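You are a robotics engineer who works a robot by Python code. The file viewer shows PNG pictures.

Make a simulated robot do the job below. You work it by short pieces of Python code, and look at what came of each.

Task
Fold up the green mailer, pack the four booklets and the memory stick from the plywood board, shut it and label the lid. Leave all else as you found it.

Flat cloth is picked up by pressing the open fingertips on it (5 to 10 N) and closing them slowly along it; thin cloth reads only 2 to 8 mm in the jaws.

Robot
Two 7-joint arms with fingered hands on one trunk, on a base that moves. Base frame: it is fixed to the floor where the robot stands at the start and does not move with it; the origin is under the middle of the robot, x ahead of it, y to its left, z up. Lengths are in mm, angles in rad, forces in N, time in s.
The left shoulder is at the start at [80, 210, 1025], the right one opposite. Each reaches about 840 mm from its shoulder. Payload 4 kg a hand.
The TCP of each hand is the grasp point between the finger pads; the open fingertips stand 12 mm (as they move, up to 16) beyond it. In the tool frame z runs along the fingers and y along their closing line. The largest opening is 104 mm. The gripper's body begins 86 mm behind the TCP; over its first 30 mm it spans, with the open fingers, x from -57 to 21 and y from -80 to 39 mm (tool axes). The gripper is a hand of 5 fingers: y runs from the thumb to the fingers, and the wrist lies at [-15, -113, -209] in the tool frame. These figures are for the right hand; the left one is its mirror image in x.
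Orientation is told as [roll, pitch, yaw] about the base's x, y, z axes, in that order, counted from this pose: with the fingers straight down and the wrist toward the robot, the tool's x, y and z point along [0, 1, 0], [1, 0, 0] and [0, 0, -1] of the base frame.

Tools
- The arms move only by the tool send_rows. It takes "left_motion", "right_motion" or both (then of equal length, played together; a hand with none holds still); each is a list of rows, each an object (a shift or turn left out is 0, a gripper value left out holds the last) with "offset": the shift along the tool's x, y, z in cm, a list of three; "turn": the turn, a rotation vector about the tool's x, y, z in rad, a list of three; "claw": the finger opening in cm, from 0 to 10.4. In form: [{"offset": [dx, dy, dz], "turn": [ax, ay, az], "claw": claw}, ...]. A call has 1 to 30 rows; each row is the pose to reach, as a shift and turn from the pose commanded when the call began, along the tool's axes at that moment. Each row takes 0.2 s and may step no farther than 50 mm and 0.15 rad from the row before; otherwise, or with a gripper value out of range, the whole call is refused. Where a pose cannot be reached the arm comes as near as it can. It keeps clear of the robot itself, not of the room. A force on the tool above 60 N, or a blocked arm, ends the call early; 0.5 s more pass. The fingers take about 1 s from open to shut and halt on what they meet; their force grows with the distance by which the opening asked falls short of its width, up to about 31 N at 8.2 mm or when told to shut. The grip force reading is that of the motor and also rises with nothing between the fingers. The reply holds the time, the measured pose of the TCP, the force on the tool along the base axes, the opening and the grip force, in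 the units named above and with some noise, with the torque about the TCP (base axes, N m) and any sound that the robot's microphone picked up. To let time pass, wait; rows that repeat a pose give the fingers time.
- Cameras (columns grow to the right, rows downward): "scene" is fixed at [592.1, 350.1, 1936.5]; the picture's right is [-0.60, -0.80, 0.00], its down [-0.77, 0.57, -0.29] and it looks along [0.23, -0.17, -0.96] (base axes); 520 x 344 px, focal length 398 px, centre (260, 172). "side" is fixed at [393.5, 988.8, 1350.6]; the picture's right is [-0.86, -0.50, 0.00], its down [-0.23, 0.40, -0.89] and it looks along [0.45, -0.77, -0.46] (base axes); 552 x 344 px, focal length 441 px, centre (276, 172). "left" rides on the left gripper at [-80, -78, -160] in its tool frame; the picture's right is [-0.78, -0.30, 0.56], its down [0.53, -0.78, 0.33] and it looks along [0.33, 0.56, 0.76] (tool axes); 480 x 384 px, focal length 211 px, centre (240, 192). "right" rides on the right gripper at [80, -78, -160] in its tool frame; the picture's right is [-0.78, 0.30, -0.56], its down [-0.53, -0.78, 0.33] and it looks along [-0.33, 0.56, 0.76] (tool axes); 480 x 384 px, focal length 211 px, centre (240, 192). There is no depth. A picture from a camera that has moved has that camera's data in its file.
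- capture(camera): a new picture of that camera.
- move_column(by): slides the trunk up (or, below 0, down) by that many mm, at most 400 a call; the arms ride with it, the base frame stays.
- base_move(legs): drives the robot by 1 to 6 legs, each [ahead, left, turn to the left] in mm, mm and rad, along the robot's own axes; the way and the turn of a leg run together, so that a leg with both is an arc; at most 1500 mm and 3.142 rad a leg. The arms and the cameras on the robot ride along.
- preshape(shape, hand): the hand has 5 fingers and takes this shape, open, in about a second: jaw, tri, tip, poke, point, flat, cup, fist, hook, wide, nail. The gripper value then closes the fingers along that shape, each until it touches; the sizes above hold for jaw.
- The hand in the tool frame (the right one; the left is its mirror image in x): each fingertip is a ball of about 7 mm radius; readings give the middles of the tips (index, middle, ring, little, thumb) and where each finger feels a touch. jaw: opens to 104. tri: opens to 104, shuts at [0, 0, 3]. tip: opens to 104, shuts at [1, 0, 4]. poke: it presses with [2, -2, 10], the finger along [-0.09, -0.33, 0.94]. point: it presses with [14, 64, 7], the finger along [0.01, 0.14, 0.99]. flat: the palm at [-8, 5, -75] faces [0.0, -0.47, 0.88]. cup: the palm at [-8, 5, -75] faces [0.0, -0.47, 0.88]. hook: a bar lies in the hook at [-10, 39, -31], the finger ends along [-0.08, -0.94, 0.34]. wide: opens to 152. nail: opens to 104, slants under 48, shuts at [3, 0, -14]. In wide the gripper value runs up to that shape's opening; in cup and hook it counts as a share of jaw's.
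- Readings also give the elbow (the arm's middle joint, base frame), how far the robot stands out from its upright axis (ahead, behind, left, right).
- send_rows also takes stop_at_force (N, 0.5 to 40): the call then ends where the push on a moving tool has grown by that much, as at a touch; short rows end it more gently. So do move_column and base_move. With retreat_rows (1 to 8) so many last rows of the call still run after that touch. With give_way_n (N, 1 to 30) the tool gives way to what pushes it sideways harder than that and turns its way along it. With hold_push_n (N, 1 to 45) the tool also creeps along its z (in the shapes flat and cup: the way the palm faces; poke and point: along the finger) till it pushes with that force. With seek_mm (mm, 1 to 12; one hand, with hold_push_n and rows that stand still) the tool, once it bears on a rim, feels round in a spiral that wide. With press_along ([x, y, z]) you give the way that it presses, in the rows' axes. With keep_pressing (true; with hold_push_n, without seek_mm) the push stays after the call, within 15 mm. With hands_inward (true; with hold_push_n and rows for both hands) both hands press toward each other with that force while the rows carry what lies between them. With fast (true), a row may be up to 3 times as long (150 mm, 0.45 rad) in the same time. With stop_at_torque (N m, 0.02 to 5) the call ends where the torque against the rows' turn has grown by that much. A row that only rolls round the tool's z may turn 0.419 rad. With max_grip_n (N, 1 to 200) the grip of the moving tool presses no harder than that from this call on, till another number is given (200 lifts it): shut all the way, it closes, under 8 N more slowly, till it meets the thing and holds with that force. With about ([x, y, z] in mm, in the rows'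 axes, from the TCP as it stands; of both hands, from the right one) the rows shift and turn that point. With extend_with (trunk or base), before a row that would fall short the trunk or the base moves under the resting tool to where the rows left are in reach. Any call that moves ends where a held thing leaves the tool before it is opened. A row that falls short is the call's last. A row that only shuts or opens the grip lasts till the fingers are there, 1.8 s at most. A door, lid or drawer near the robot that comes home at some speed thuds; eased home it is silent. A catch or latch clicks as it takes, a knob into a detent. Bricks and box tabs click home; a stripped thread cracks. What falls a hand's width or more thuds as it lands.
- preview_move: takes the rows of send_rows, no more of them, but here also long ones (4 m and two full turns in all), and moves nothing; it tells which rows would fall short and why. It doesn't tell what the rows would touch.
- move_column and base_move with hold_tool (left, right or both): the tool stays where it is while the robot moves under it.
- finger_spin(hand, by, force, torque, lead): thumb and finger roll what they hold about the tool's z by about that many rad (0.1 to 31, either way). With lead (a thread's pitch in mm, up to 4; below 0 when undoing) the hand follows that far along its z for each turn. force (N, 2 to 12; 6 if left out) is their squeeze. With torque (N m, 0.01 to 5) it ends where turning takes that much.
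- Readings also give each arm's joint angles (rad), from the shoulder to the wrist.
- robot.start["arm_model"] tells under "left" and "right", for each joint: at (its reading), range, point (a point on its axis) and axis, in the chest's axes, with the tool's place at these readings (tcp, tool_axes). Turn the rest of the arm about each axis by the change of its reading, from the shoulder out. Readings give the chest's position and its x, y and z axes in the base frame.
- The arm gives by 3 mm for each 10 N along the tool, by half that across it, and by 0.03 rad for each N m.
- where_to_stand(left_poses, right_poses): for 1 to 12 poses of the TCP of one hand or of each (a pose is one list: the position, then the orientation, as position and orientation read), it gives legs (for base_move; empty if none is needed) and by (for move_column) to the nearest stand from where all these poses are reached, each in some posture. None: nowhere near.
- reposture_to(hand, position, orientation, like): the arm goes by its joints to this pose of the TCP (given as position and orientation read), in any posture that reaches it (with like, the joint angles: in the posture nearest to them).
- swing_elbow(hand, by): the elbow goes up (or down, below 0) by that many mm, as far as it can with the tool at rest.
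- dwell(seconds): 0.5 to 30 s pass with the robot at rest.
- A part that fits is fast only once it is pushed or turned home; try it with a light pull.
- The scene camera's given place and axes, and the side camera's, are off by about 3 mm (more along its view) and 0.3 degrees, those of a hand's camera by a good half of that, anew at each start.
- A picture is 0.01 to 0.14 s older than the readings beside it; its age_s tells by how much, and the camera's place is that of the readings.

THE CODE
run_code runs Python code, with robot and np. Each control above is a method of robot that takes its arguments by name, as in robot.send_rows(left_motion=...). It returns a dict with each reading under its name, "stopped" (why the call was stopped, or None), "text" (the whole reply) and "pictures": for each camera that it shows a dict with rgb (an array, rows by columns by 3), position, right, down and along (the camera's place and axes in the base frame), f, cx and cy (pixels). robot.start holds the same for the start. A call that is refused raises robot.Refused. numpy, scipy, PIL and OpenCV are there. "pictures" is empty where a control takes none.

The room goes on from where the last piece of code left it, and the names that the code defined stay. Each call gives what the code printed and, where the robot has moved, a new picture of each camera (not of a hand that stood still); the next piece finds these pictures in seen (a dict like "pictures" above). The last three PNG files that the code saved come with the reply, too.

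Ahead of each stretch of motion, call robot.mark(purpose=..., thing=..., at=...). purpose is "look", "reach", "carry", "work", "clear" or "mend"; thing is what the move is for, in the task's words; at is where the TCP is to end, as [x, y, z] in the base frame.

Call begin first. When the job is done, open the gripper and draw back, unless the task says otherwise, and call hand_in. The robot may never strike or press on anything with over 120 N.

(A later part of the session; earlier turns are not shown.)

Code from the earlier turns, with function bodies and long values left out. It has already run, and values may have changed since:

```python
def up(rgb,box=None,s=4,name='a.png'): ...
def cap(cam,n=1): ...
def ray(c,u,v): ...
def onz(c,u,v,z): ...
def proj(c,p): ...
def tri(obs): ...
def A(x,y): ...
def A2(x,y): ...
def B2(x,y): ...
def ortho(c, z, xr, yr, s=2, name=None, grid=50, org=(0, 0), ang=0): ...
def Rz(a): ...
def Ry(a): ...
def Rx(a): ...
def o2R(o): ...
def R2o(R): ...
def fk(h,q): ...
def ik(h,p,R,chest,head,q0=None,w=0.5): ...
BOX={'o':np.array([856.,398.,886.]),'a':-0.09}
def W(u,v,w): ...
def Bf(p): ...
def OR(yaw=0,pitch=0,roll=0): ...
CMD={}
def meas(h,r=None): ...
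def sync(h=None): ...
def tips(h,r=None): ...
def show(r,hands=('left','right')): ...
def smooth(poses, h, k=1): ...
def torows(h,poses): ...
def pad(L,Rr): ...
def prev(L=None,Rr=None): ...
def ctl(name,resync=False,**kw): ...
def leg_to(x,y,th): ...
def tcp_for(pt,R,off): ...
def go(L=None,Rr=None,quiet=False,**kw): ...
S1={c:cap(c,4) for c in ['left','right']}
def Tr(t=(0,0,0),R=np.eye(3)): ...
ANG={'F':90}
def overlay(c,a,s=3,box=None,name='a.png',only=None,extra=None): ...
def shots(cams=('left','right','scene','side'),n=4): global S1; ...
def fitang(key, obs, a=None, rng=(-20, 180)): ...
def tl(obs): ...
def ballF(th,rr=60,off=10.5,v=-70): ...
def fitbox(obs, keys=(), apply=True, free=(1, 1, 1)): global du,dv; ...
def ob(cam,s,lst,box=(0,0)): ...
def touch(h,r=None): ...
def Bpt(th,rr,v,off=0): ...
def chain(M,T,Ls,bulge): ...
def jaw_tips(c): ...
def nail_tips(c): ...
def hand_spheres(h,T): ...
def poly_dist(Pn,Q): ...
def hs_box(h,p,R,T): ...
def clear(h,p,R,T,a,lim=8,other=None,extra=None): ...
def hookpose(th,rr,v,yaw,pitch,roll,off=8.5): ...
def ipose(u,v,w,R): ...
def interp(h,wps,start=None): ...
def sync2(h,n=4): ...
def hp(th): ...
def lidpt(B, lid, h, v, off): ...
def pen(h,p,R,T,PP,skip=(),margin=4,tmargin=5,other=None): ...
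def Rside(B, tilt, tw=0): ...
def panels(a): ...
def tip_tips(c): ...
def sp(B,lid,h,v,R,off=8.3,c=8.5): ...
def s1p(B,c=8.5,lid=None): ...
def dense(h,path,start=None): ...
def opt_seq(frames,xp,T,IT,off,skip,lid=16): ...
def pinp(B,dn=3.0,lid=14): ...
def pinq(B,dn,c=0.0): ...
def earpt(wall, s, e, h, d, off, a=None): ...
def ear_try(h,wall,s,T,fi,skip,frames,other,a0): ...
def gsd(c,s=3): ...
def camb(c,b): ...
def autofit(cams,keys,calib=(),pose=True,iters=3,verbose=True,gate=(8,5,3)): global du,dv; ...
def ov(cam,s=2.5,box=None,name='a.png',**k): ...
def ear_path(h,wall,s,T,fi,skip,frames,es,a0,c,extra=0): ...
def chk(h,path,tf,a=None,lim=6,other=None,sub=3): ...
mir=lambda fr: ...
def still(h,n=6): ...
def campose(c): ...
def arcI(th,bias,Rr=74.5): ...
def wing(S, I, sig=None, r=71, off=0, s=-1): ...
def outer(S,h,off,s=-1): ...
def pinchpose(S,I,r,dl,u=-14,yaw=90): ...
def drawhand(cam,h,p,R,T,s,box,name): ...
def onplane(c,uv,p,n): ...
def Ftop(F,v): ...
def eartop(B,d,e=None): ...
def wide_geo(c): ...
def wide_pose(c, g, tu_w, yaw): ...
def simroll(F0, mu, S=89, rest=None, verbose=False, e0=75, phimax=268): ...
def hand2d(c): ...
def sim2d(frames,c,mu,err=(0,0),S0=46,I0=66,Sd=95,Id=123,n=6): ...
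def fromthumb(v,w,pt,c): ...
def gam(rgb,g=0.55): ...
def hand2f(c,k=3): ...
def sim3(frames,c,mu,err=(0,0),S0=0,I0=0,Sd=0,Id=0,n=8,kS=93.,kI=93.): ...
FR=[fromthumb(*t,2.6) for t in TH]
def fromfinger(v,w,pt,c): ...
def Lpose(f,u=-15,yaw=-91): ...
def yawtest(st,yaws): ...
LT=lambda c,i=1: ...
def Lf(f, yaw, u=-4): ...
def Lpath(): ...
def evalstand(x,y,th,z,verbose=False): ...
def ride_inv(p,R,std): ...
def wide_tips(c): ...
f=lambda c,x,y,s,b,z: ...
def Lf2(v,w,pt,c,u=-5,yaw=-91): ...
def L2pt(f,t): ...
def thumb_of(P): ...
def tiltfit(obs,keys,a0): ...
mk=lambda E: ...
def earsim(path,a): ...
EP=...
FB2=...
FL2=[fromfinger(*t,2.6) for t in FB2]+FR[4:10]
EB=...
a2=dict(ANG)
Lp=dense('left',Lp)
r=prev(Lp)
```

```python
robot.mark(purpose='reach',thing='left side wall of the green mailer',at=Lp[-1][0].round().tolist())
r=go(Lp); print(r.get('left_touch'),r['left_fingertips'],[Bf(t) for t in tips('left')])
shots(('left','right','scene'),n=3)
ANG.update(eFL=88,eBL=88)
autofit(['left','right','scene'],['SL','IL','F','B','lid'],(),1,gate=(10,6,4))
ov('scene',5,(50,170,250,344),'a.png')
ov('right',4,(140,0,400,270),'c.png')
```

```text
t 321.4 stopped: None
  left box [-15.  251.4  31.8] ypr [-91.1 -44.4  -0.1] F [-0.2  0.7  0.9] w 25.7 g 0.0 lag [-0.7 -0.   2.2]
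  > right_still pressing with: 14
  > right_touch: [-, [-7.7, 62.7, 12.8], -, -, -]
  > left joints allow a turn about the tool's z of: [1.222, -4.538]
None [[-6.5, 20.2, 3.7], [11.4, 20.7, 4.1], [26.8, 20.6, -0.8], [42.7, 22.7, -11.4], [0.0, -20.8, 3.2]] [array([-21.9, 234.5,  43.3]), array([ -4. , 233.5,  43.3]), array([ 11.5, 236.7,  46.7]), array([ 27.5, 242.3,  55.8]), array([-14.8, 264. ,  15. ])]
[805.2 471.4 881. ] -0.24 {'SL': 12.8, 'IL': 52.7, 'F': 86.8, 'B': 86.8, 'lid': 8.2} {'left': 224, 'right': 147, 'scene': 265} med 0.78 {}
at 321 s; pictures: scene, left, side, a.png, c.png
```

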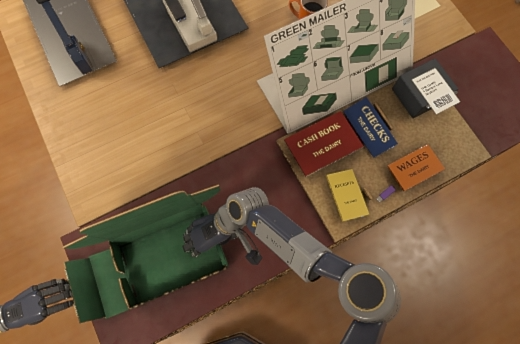

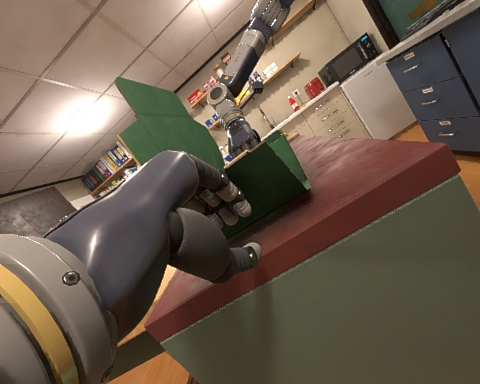

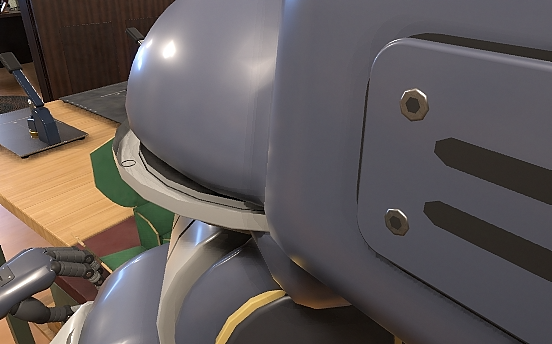

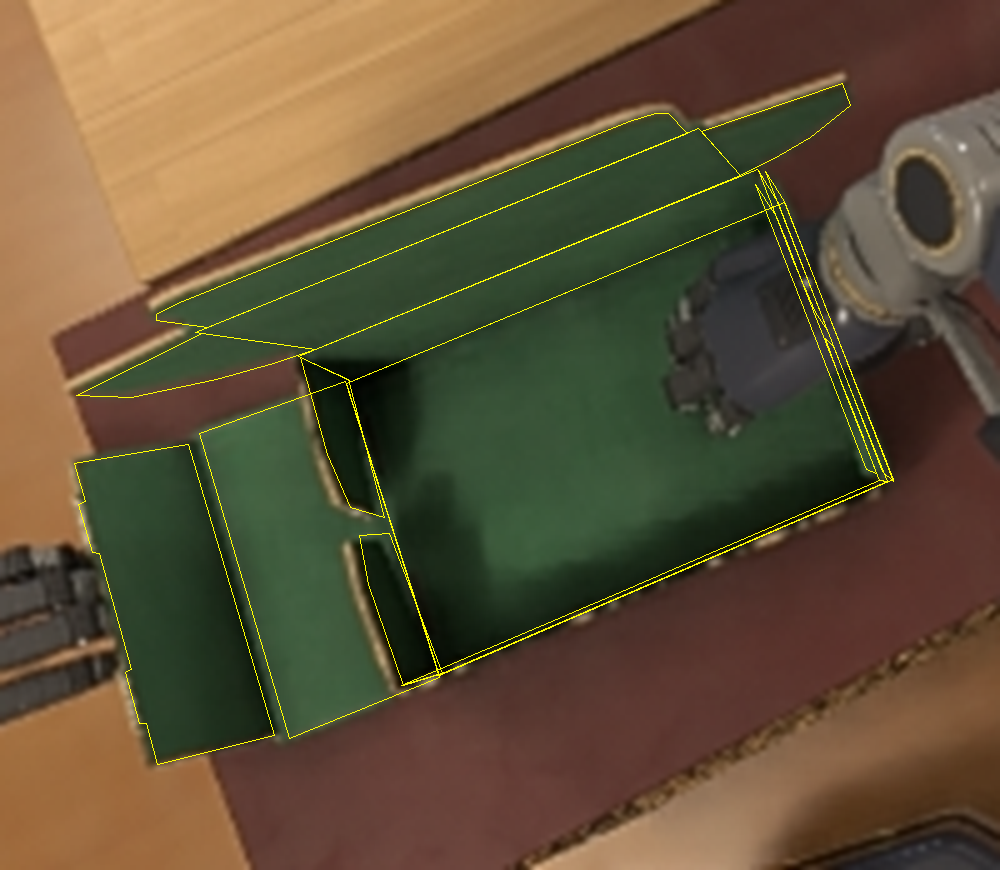

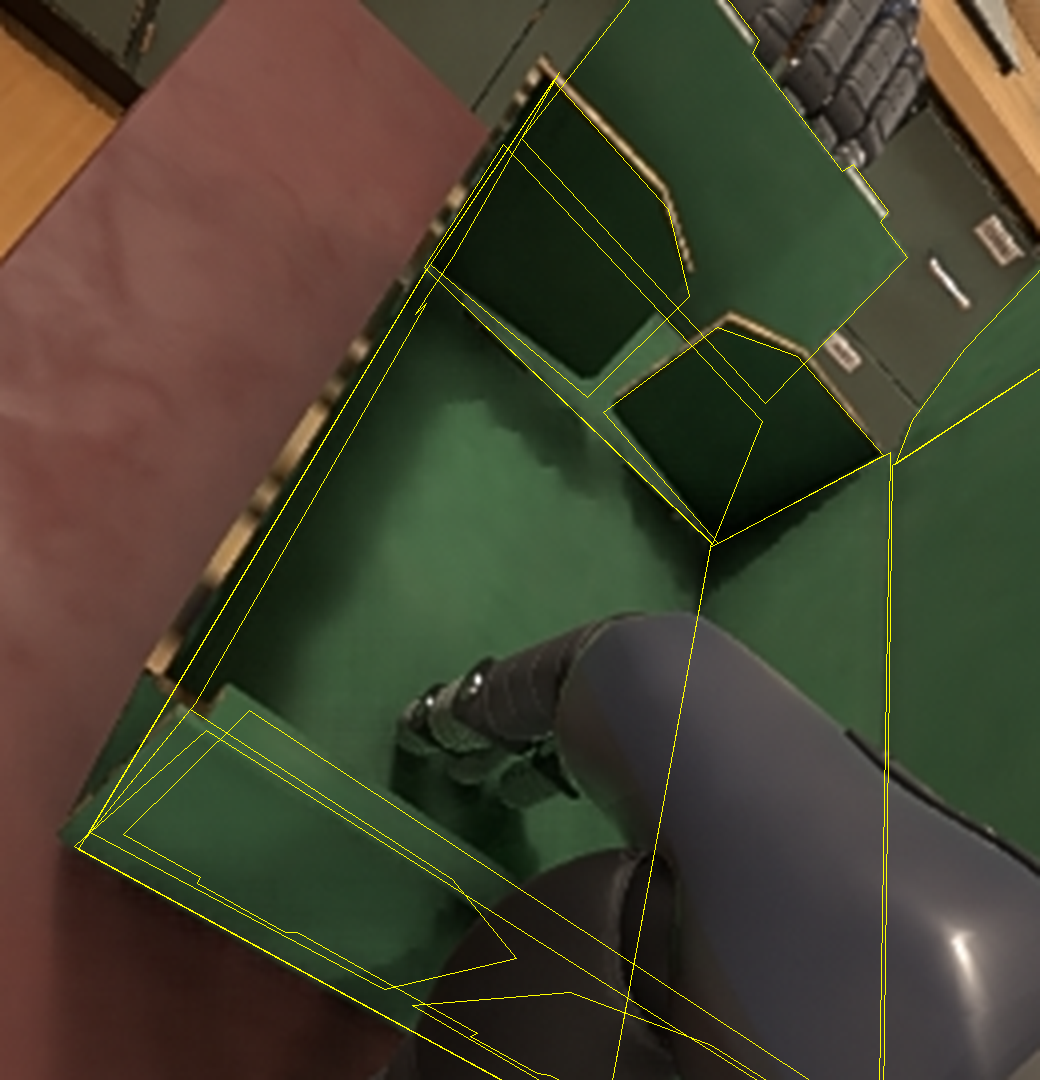

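```python
Lp=[Lf2(-f[0],f[1]+1.5,f[2],2.6,u=-4) for f in FB2[3:]]+[(*Lpose((f[0],f[1]+1.5,f[2])),2.6) for f in FR[4:8]]
Lp=dense('left',Lp)
robot.mark(purpose='work',thing='left side wall of the green mailer',at=Lp[-1][0].round().tolist())
r=go(Lp); print(r.get('left_touch'),[Bf(t) for t in tips('left')])
shots(('left','right','scene'),n=3)
ANG.update(eFL=89,eBL=89,SL=88,IL=95)
autofit(['left','right','scene'],['SL','IL','F','B','lid'],(),1,gate=(10,6,4))
ov('scene',5,(50,170,250,344),'a.png')
ov('left',3,(150,60,450,384),'b.png')
ov('right',4,(140,0,400,270),'c.png')
```

```text
t 324.3 stopped: None
  left box [-15.1 112.7  77.4] ypr [-91.  -27.8   0.1] F [-0.1 -0.4  2.1] w 24.7 g 1.4 lag [0.1 2.8 0.2]
  > left_touch: [-, [11.1, 18.6, 11.9], -, -, [0.5, -12.1, 5.3]]
  > right_still pressing with: 14
  > right_touch: [-, [-7.5, 63.6, 10.6], -, -, -]
  > left joints allow a turn about the tool's z of: [2.094, -3.665]
[None, [11.1, 18.6, 11.9], None, None, [0.5, -12.1, 5.3]] [array([-21.3,  95.7,  82.5]), array([-4.1, 92.3, 83.5]), array([ 11.4, 100.3,  84.1]), array([ 27.5, 103.9,  95.5]), array([-15.1, 128.2,  66.4])]
[804.5 464.2 881. ] -0.2419 {'SL': 87.5, 'IL': 151.6, 'F': 86.5, 'B': 84.9, 'lid': 10.9} {'left': 220, 'right': 167, 'scene': 231} med 0.78 {}
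at 325 s; pictures: scene, right, left, side, a.png, b.png, c.png
```

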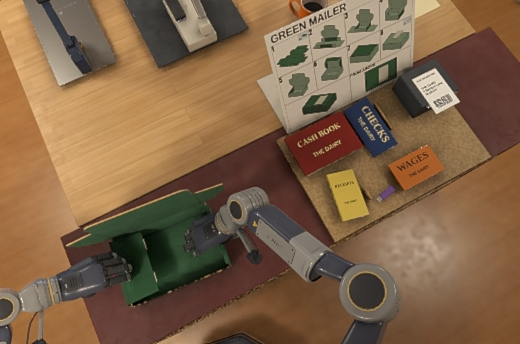

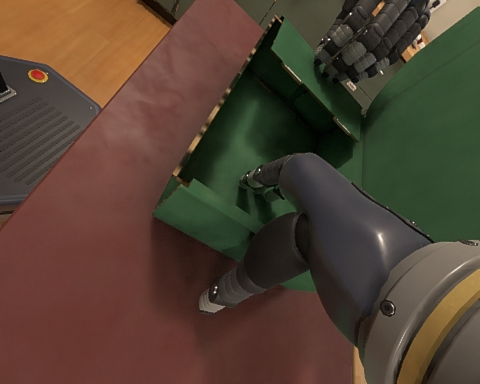

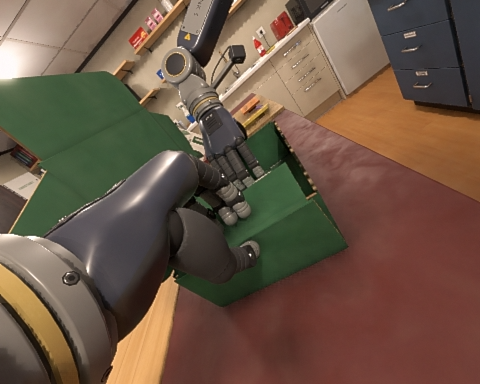

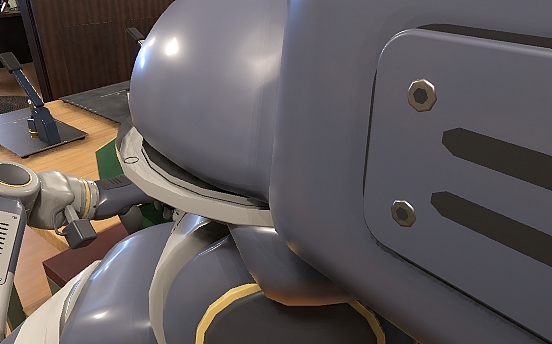

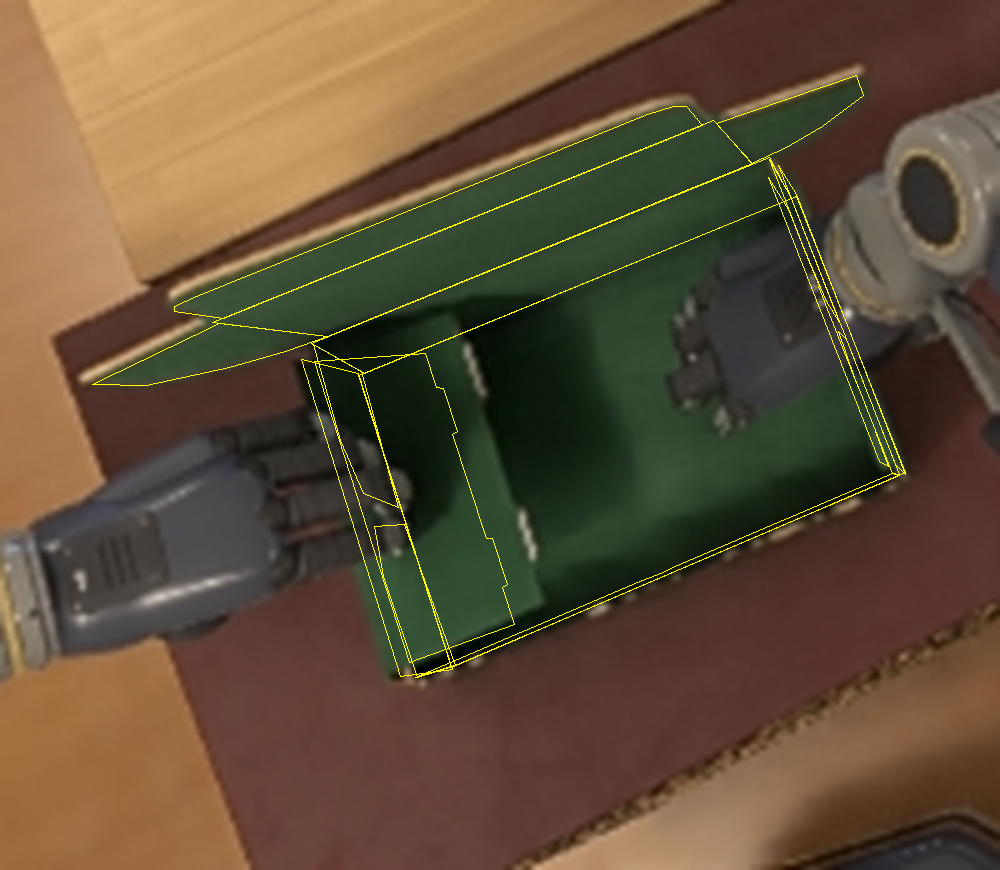

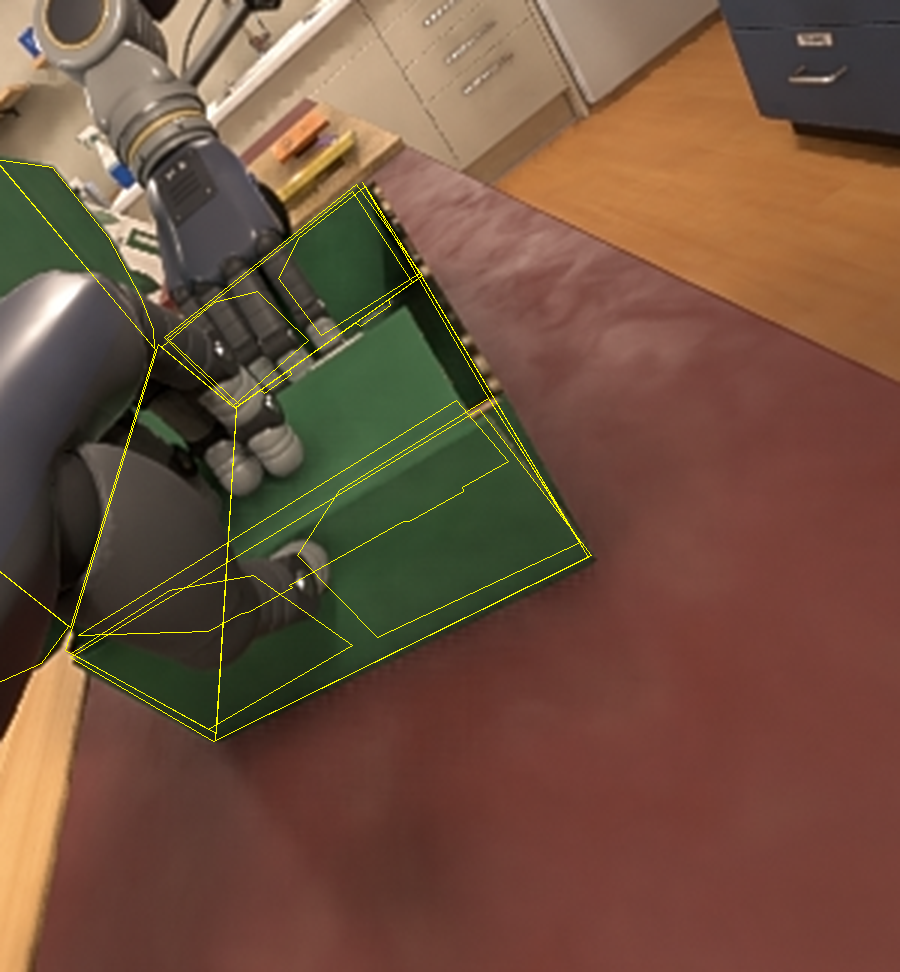

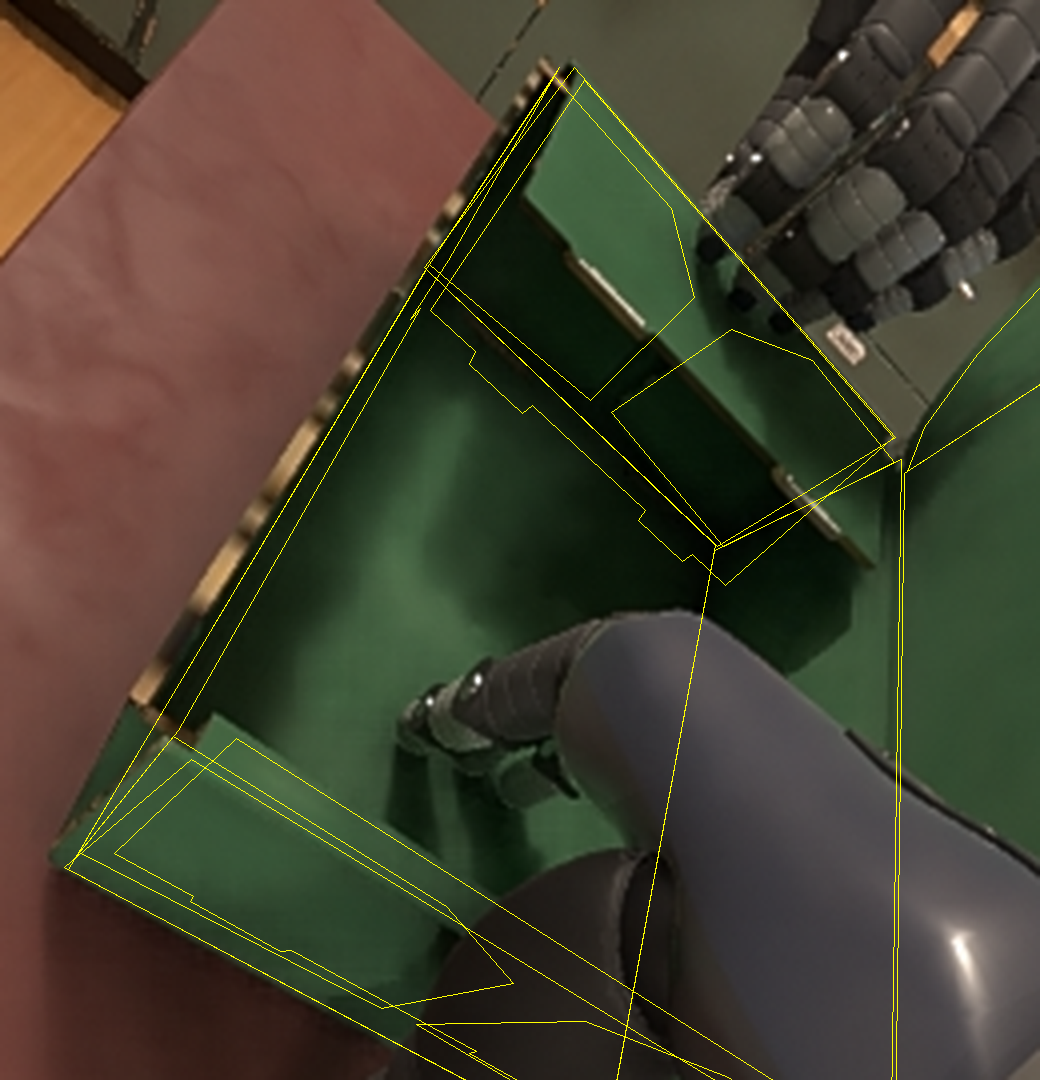

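```python
ANG.update(SL=88,IL=98)
autofit(['left','right','scene'],['SL','F','B','lid'],(),1,gate=(6,4,3))
r=ctl('dwell',seconds=0.5)
print([Bf(t) for t in tips('left')],Bf(CMD['left'][0]))
cl,cr=S1['left'],S1['right']
obsL=[(592,559,('SL',0)),(497,402,('SL',1)),(213,743,('SL',3)),(74,660,('SL',2)),(407,308,('IL',1))]
obsR=[(527,198,('IL',1)),(873,566,('IL',10)),(575,65,('SL',1)),(52,858,('base',0))]
x,a=tiltfit([(cl,3,(150,60),obsL),(cr,4,(140,0),obsR)],['SL','IL'],{})
```

```text
[804.6 464.3 881. ] -0.2416 {'SL': 92.7, 'F': 86.5, 'B': 84.6, 'lid': 11.5} {'left': 217, 'right': 141, 'scene': 232} med 0.77 {}
t 325.0 stopped: None
  left box [-16.  121.5  77.2] ypr [-90.9 -27.9   0.1] F [0.  0.8 2.4] w 25.6 g 1.0 lag [-0.4  1.   0.4]
  right box [ -15.5 -106.    15. ] ypr [89.3  2.7 -0.5] F [-0.3 -4.5 13.5] w 103.0 g 0.0 lag [-0.8  2.9 -3.3]
  > left_mean force: [0.74, 0.21, 1.89]
  > left_touch: [-, [11.5, 17.4, 11.5], -, -, [-0.1, -13.9, 5.3]]
  > right_mean force: [-1.32, -5.02, 13.48]
  > right_still pressing with: 14
  > right_touch: [-, [-7.8, 65.9, 10.0], -, -, -]
[array([-21.9, 102.9,  82.8]), array([ -5.7, 102.8,  82.7]), array([ 10.5, 109.2,  83.9]), array([ 26.7, 112.8,  95.4]), array([-15.6, 138.5,  65.2])] [-16.4 122.5  77.6]
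du,dv,yaw,tilt [-2.4  0.1 -0.6 -0.1] {'SL': np.float64(86.8), 'IL': np.float64(96.6)}
[[ 1.7 -3.7  1.3 -0.3  0.2 -0.1  0.5 -0.7  1. ]
 [-0.7  3.5 -1.2 -0.5  0.1  0.1  0.1 -0.5 -0.2]]
at 325 s; pictures: scene, side
```

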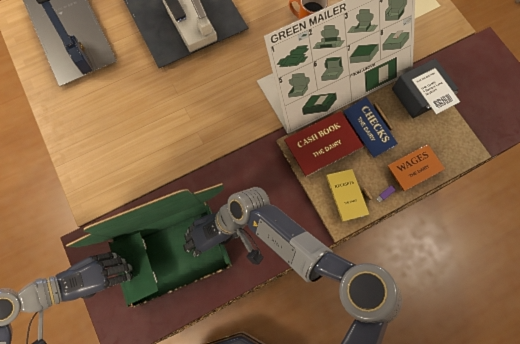

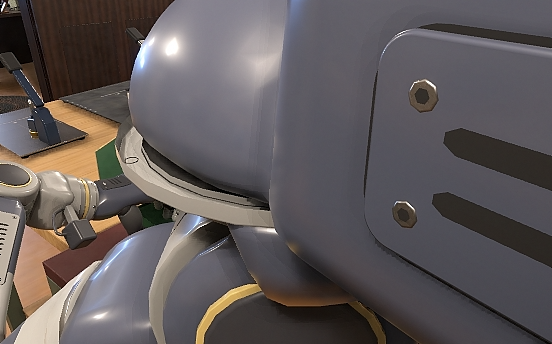

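```python
BOX['o']=W(-1.2,0.5,0); BOX['a']-=0.004
THL=[(-135.5,65,-17),(-134.8,62,-6),(-134.3,58.5,0),(-133.8,53,4),(-133.5,46,6),(-133.5,39,8),(-133,33,12)]
Lp=[(*Lpose(fromthumb(*t,2.6),-14,-90.5),2.6) for t in THL]+[(W(-12,112.5,26),OR(-90.5,15,0),2.8)]
Lp=dense('left',Lp)
a2=dict(ANG); a2.update(SL=89,IL=165)
print(clear('left',*Lp[-1][:2],jaw_tips(2.8),a2,8,('right',*meas('right'),jaw_tips(10.4))))
robot.mark(purpose='work',thing='left inner wall of the green mailer',at=Lp[-1][0].round().tolist())
r=go(Lp); print(r.get('left_touch'),[Bf(t) for t in tips('left')])
shots(('left','right','scene'),n=3)
ANG.update(SL=89,IL=165)
autofit(['left','right','scene'],['F','B','lid'],(),1,gate=(8,5,3))
ov('left',3,(150,60,450,384),'b.png')
ov('right',4,(140,0,400,270),'c.png')
up(gam(S1['right']['rgb'],0.55),(220,0,380,170),6,'a.png')
```

```text
{'idx3/IL': -1, 'mid3/IL': -1, 'th3/SL': 1, 'ring3/IL': 2, 'th1/SL': 3, 'th3/eFL': 4, 'th2/SL': 6, 'mid3/base': 7, 'idx3/base': 8, 'th1/IL': 8}
t 327.5 stopped: None
  left box [-11.2 109.6  27.5] ypr [-90.6  14.8  -0.1] F [ 0.3 -2.5  1.2] w 26.2 g 0.1 lag [-0.8  2.9 -1.5]
  > left_touch: [-, [11.8, 15.6, 7.1], [27.6, 12.0, 2.4], -, -]
  > right_still pressing with: 14
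  > right_touch: [-, [-8.1, 63.0, 11.0], -, -, -]
  > left joints allow a turn about the tool's z of: [1.571, -3.665]
[None, [11.8, 15.6, 7.1], [27.6, 12.0, 2.4], None, None] [array([-17.2,  90.2,  18.2]), array([-0.8, 91. , 18.1]), array([15.6, 92.9, 23. ]), array([31.8, 87.7, 34.2]), array([-10.6, 133.6,  30.2])]
[804.7 463.7 881. ] -0.2458 {'F': 86.4, 'B': 89.6, 'lid': 6.9} {'left': 156, 'right': 139, 'scene': 207} med 0.95 {}
at 328 s; pictures: scene, right, left, side, b.png, c.png, a.png
```

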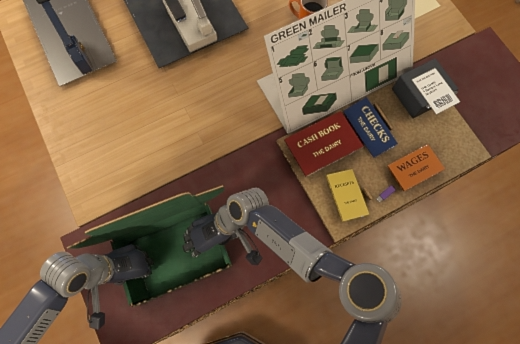

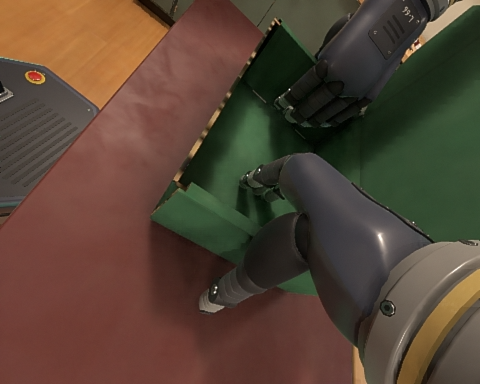

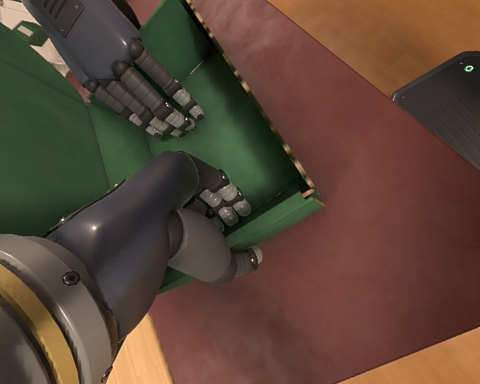

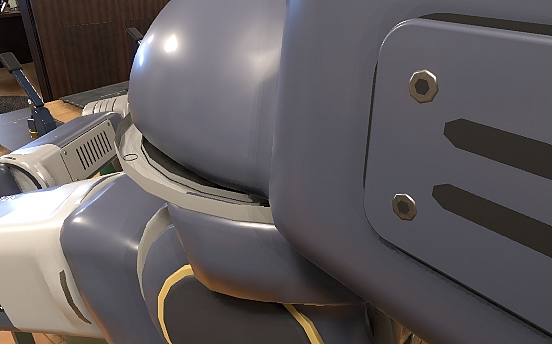

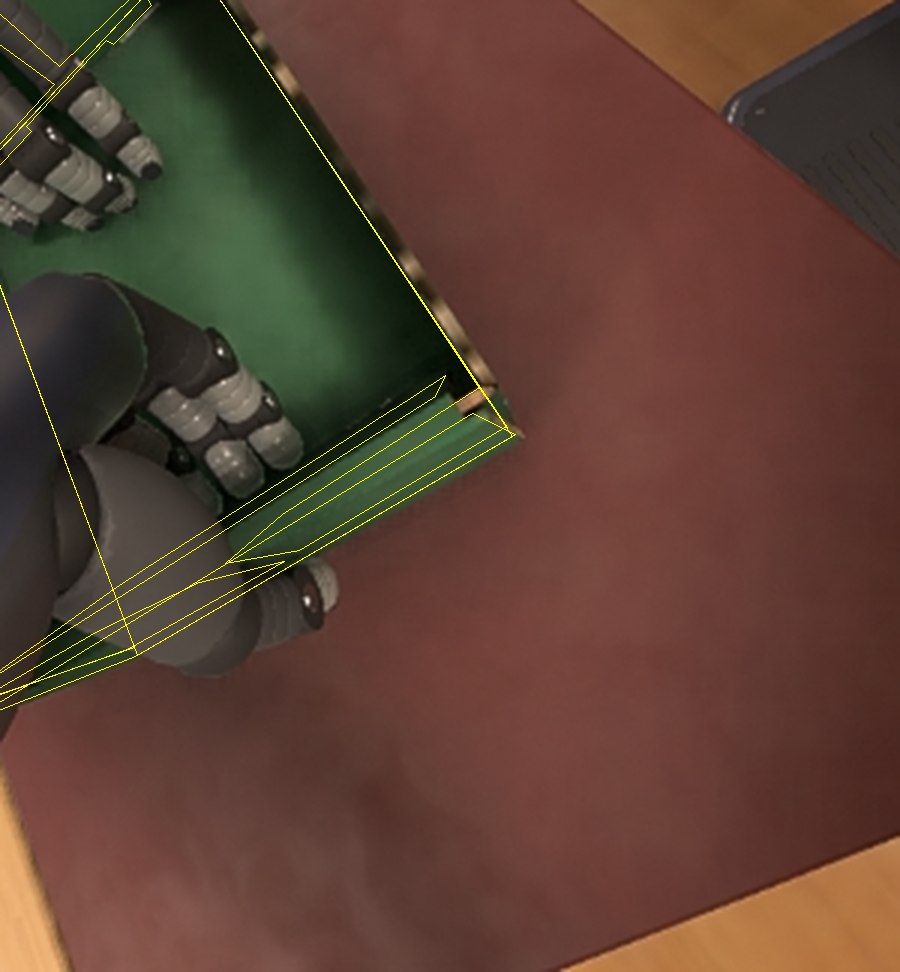

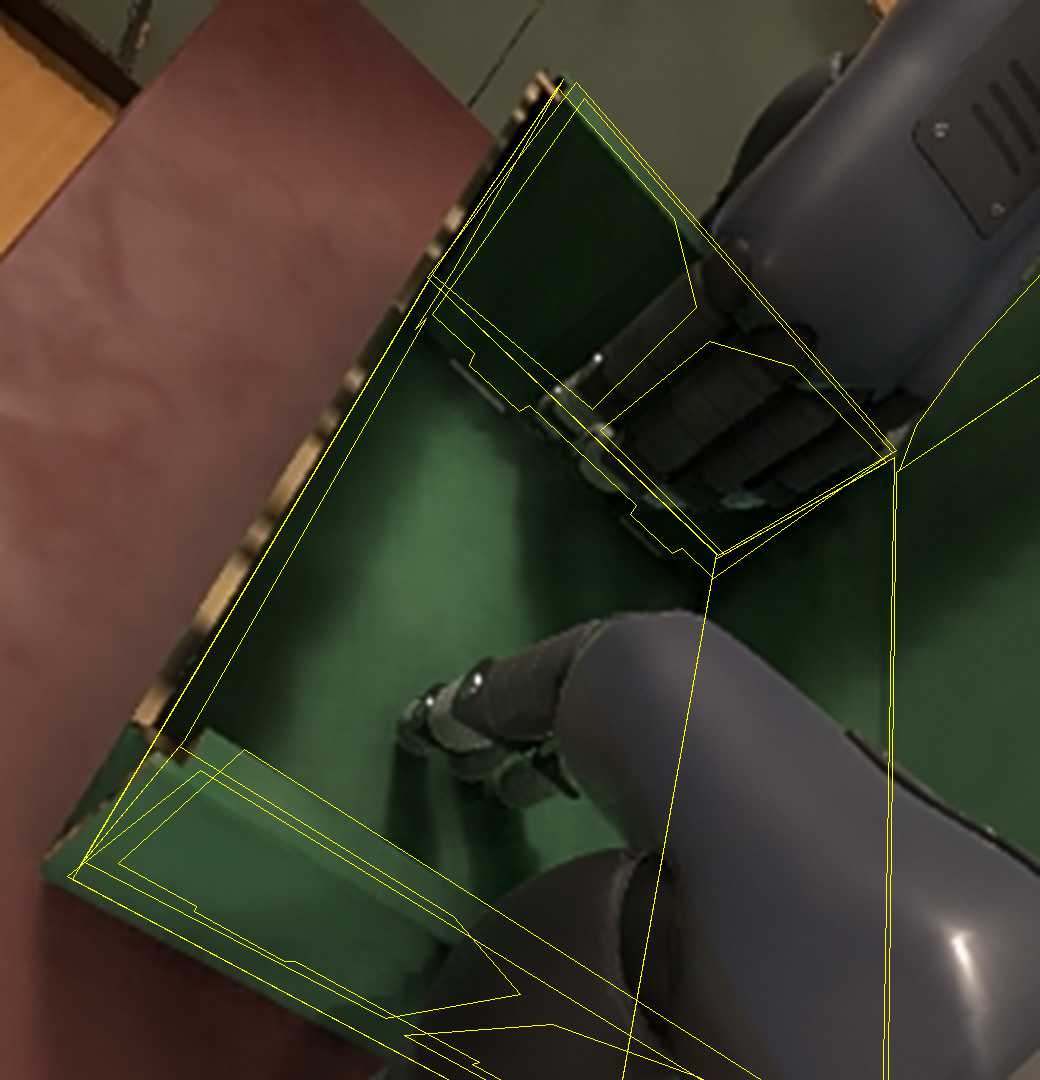

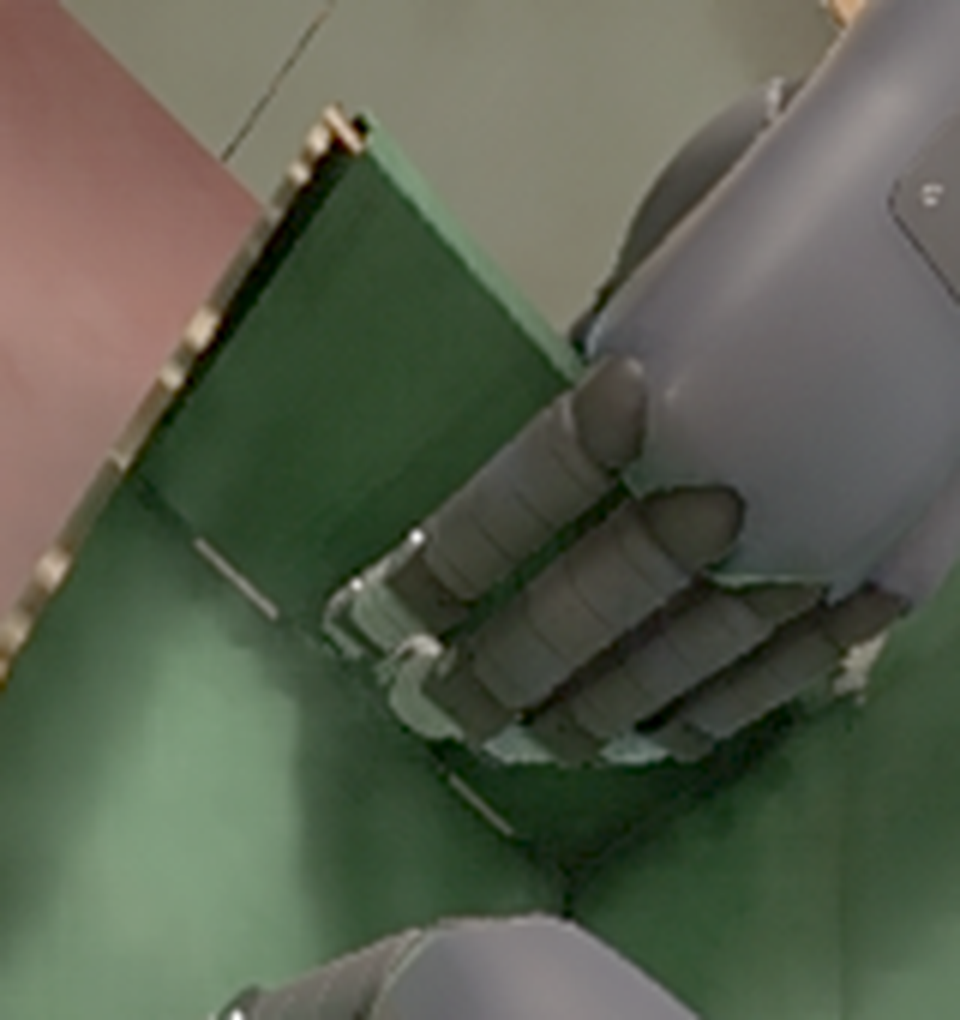

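```python
R_=OR(-90.5,15,0)
Lp=[(W(-12,114.5,25),R_,2.2),(W(-12,117,24.5),R_,1.5),(W(-12,119,24),R_,0.8),(W(-12,120,24),R_,0.0),(W(-12,120,23),R_,0.0),(W(-12,120,20),R_,0.0),(W(-12,120,17.5),R_,0.0)]
robot.mark(purpose='work',thing='tabs of the left inner wall',at=Lp[-1][0].round().tolist())
r=go(Lp,max_grip_n=200); print(r.get('left_touch'),[Bf(t) for t in tips('left')])
shots(('left','right'),n=2)
up(gam(S1['right']['rgb'],0.55),(220,0,380,170),6,'a.png')
up(gam(S1['left']['rgb'],0.6),(180,140,360,300),5,'b.png')
```

```text
t 329.4 stopped: None
  left box [-11.  112.1  25. ] ypr [-90.6  14.    0.3] F [-1.8 -7.3 16.3] w 26.0 g 18.2 lag [-1.   7.9 -7.5]
  > left_touch: [[-6.2, 14.4, 5.8], [12.1, 18.1, 9.8], [28.5, 14.5, 4.6], -, [0.0, -14.0, 1.4]]
  > right_still pressing with: 14
  > right_touch: [-, [-7.7, 62.9, 11.2], -, -, -]
  > left joints allow a turn about the tool's z of: [1.571, -3.84]
[[-6.2, 14.4, 5.8], [12.1, 18.1, 9.8], [28.5, 14.5, 4.6], None, [0.0, -14.0, 1.4]] [array([-17. ,  94.8,  15.9]), array([ 0.1, 93.3, 18.3]), array([16.6, 94.8, 21.5]), array([32.3, 91.9, 32.7]), array([-10.7, 131.5,  27.3])]
at 330 s; pictures: scene, left, side, a.png, b.png
```

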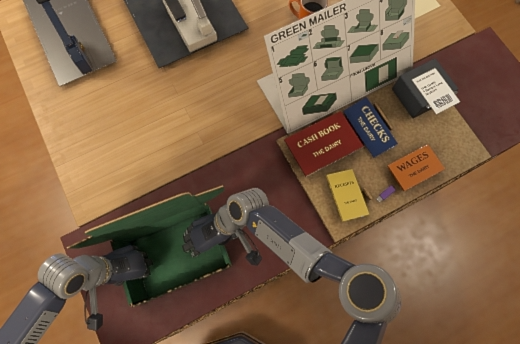

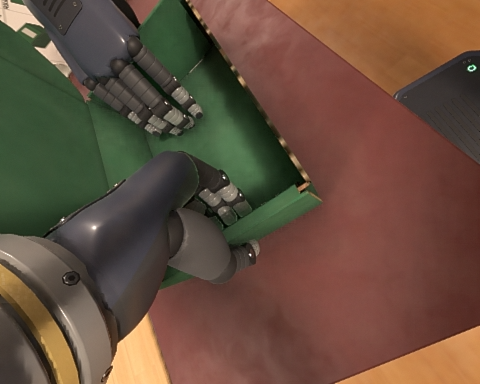

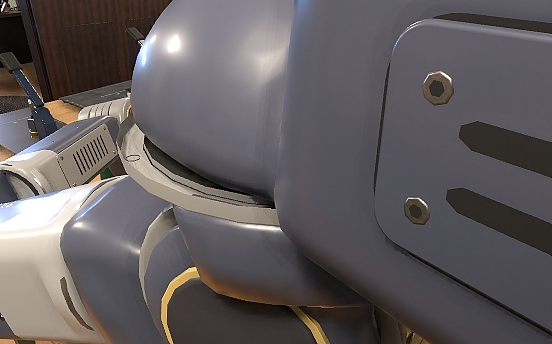

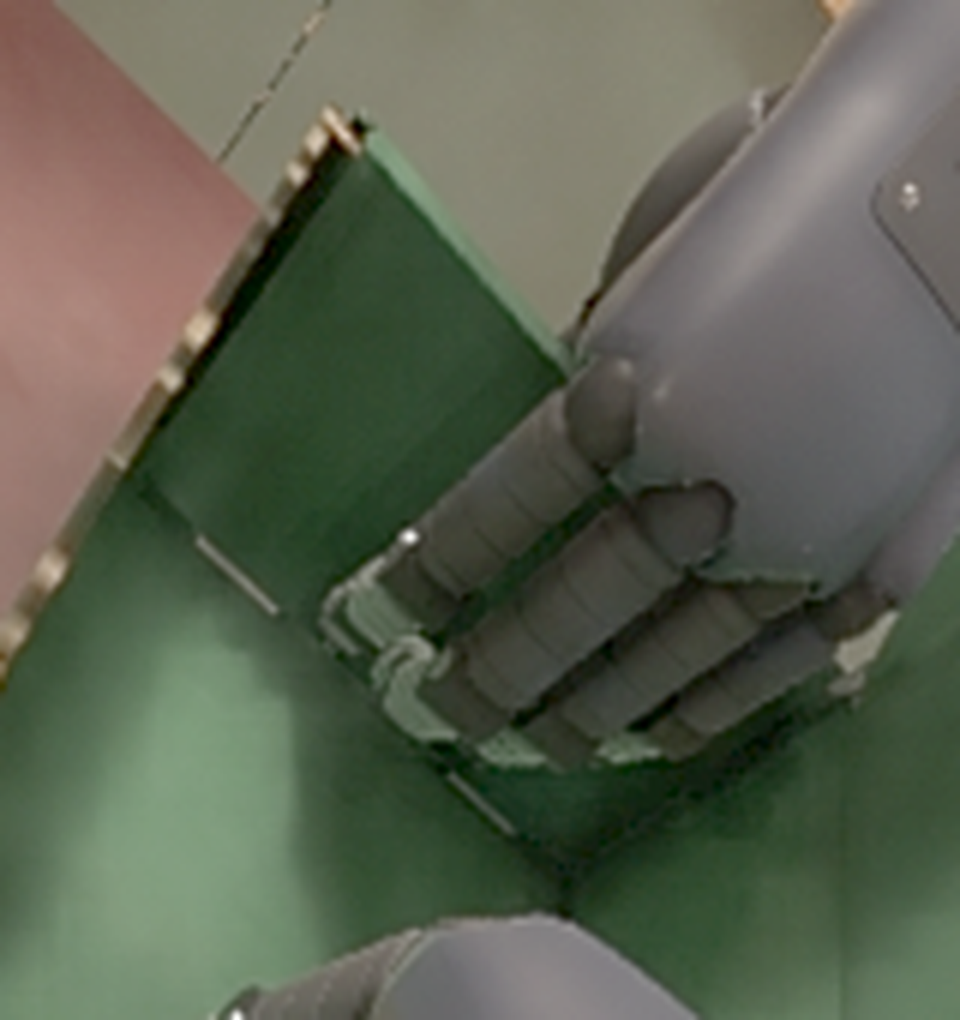

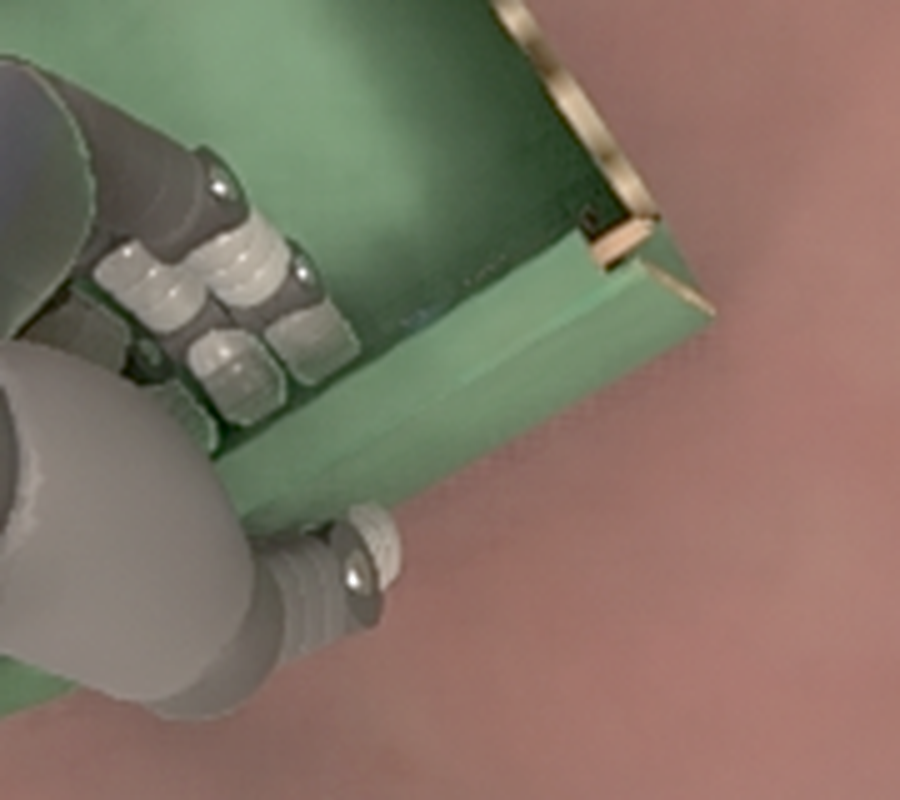

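```python
Lp=[(W(-12,119,23),R_,0.0),(W(-12,119,26.5),R_,0.0),(W(-12,119,27),R_,0.0),(W(-12,119,27),R_,0.0)]
r=go(Lp); print(r.get('left_touch'),[Bf(t) for t in tips('left')])
shots(('left','right'),n=2)
up(gam(S1['right']['rgb'],0.55),(220,0,380,170),6,'a.png')
up(gam(S1['left']['rgb'],0.6),(180,140,360,300),5,'b.png')
```

```text
t 332.6 stopped: None
  left box [-11.5 118.6  26.1] ypr [-90.6  14.7  -0.2] F [-0.   0.4 -0.4] w 7.2 g 31.4 lag [-0.5  0.4  0.9]
  > left_touch: [[-4.9, 7.1, 5.5], [9.8, 6.7, 5.5], [27.2, 6.0, -0.1], -, [0.7, -3.2, 0.3]]
  > right_still pressing with: 14
  > right_touch: [-, [-8.2, 59.8, 12.1], -, -, -]
  > left joints allow a turn about the tool's z of: [1.571, -3.84]
[[-4.9, 7.1, 5.5], [9.8, 6.7, 5.5], [27.2, 6.0, -0.1], None, [0.7, -3.2, 0.3]] [array([-16.8, 108.9,  20.1]), array([ -2.5, 107.9,  19.6]), array([ 16. , 106.5,  24.4]), array([ 31. , 107. ,  34.8]), array([-11.4, 127. ,  26. ])]
at 333 s; pictures: scene, left, side, a.png, b.png
```

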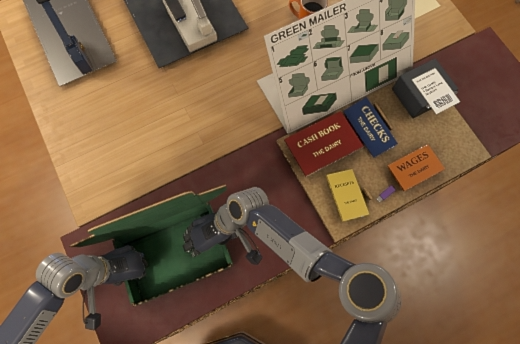

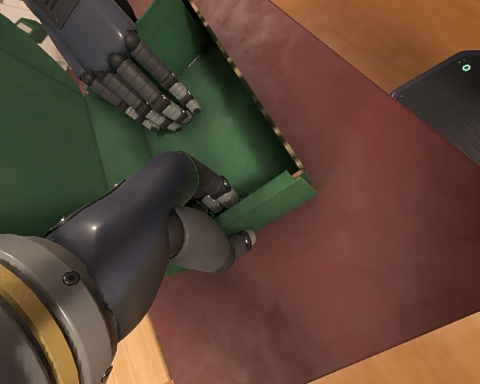

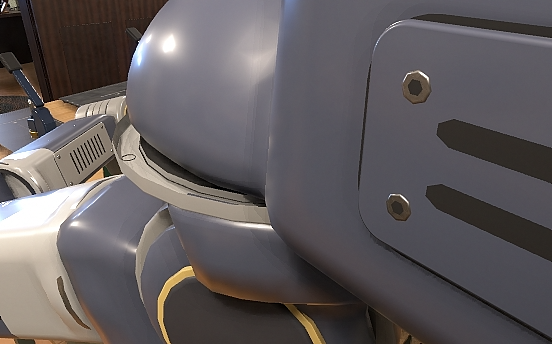

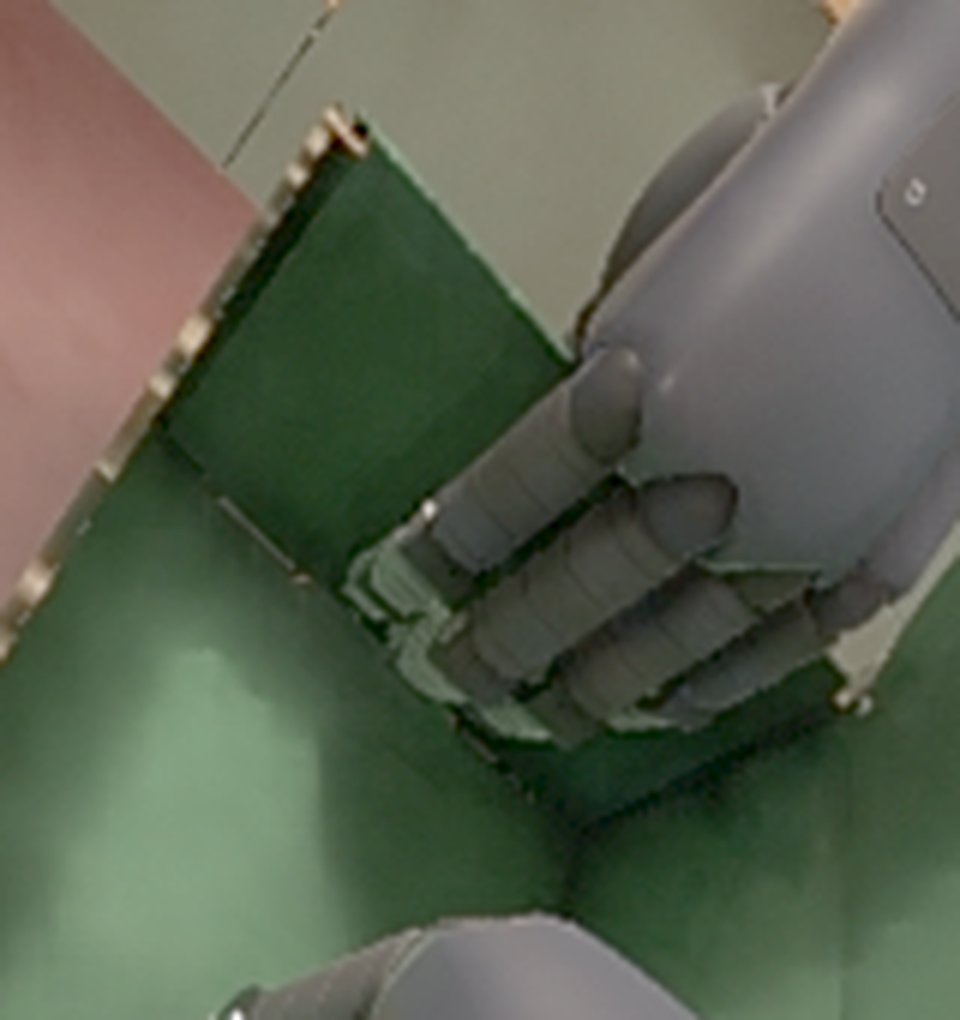

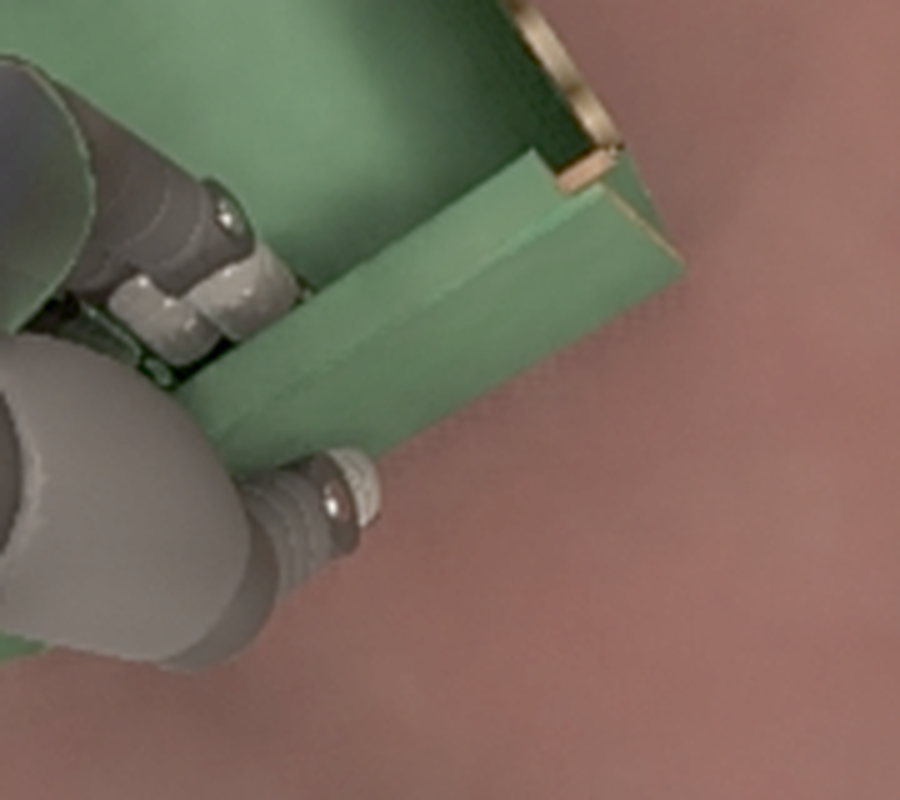

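```python
Lp=[(W(-12,119,24),R_,0.0),(W(-12,119,21),R_,0.0),(W(-12,119,19.5),R_,0.0)]
r=go(Lp)
if 'click' not in r['text']:
    r=go([(W(-12,119,20),R_,0.0),(W(-12,119,21.5),R_,0.0),(W(-12,119,22.5),R_,0.0)],max_grip_n=6)
shots(('left','right'),n=2)
up(gam(S1['right']['rgb'],0.55),(220,0,380,170),6,'a.png')
up(gam(S1['left']['rgb'],0.6),(180,140,360,300),5,'b.png')
```

```text
t 333.7 stopped: None
  left box [-10.5 118.8  23. ] ypr [-90.5  14.7   0. ] F [-1.5  4.   6.7] w 6.9 g 31.3 lag [-1.5  0.2 -3.5]
  > left_touch: [[-5.4, 6.9, 5.9], [10.3, 7.4, 4.8], [26.6, 5.9, -0.3], -, [0.4, -3.8, 1.3]]
  > right_still pressing with: 14
  > right_touch: [-, [-9.1, 61.2, 11.0], -, -, -]
  > left joints allow a turn about the tool's z of: [1.571, -3.84]
t 335.3 stopped: None
  left box [-10.4 118.2  22.7] ypr [-90.4  14.9  -0.1] F [0.9 0.3 1.6] w 7.7 g 6.5 lag [-1.6  0.8 -0.2]
  > left_touch: [[-6.0, 5.7, 4.7], [11.3, 5.4, 5.5], -, -, [0.9, -4.7, 1.7]]
  > right_still pressing with: 14
  > right_touch: [-, [-9.0, 63.0, 10.5], -, -, -]
  > left joints allow a turn about the tool's z of: [1.571, -3.84]
at 335 s; pictures: scene, left, side, a.png, b.png
```

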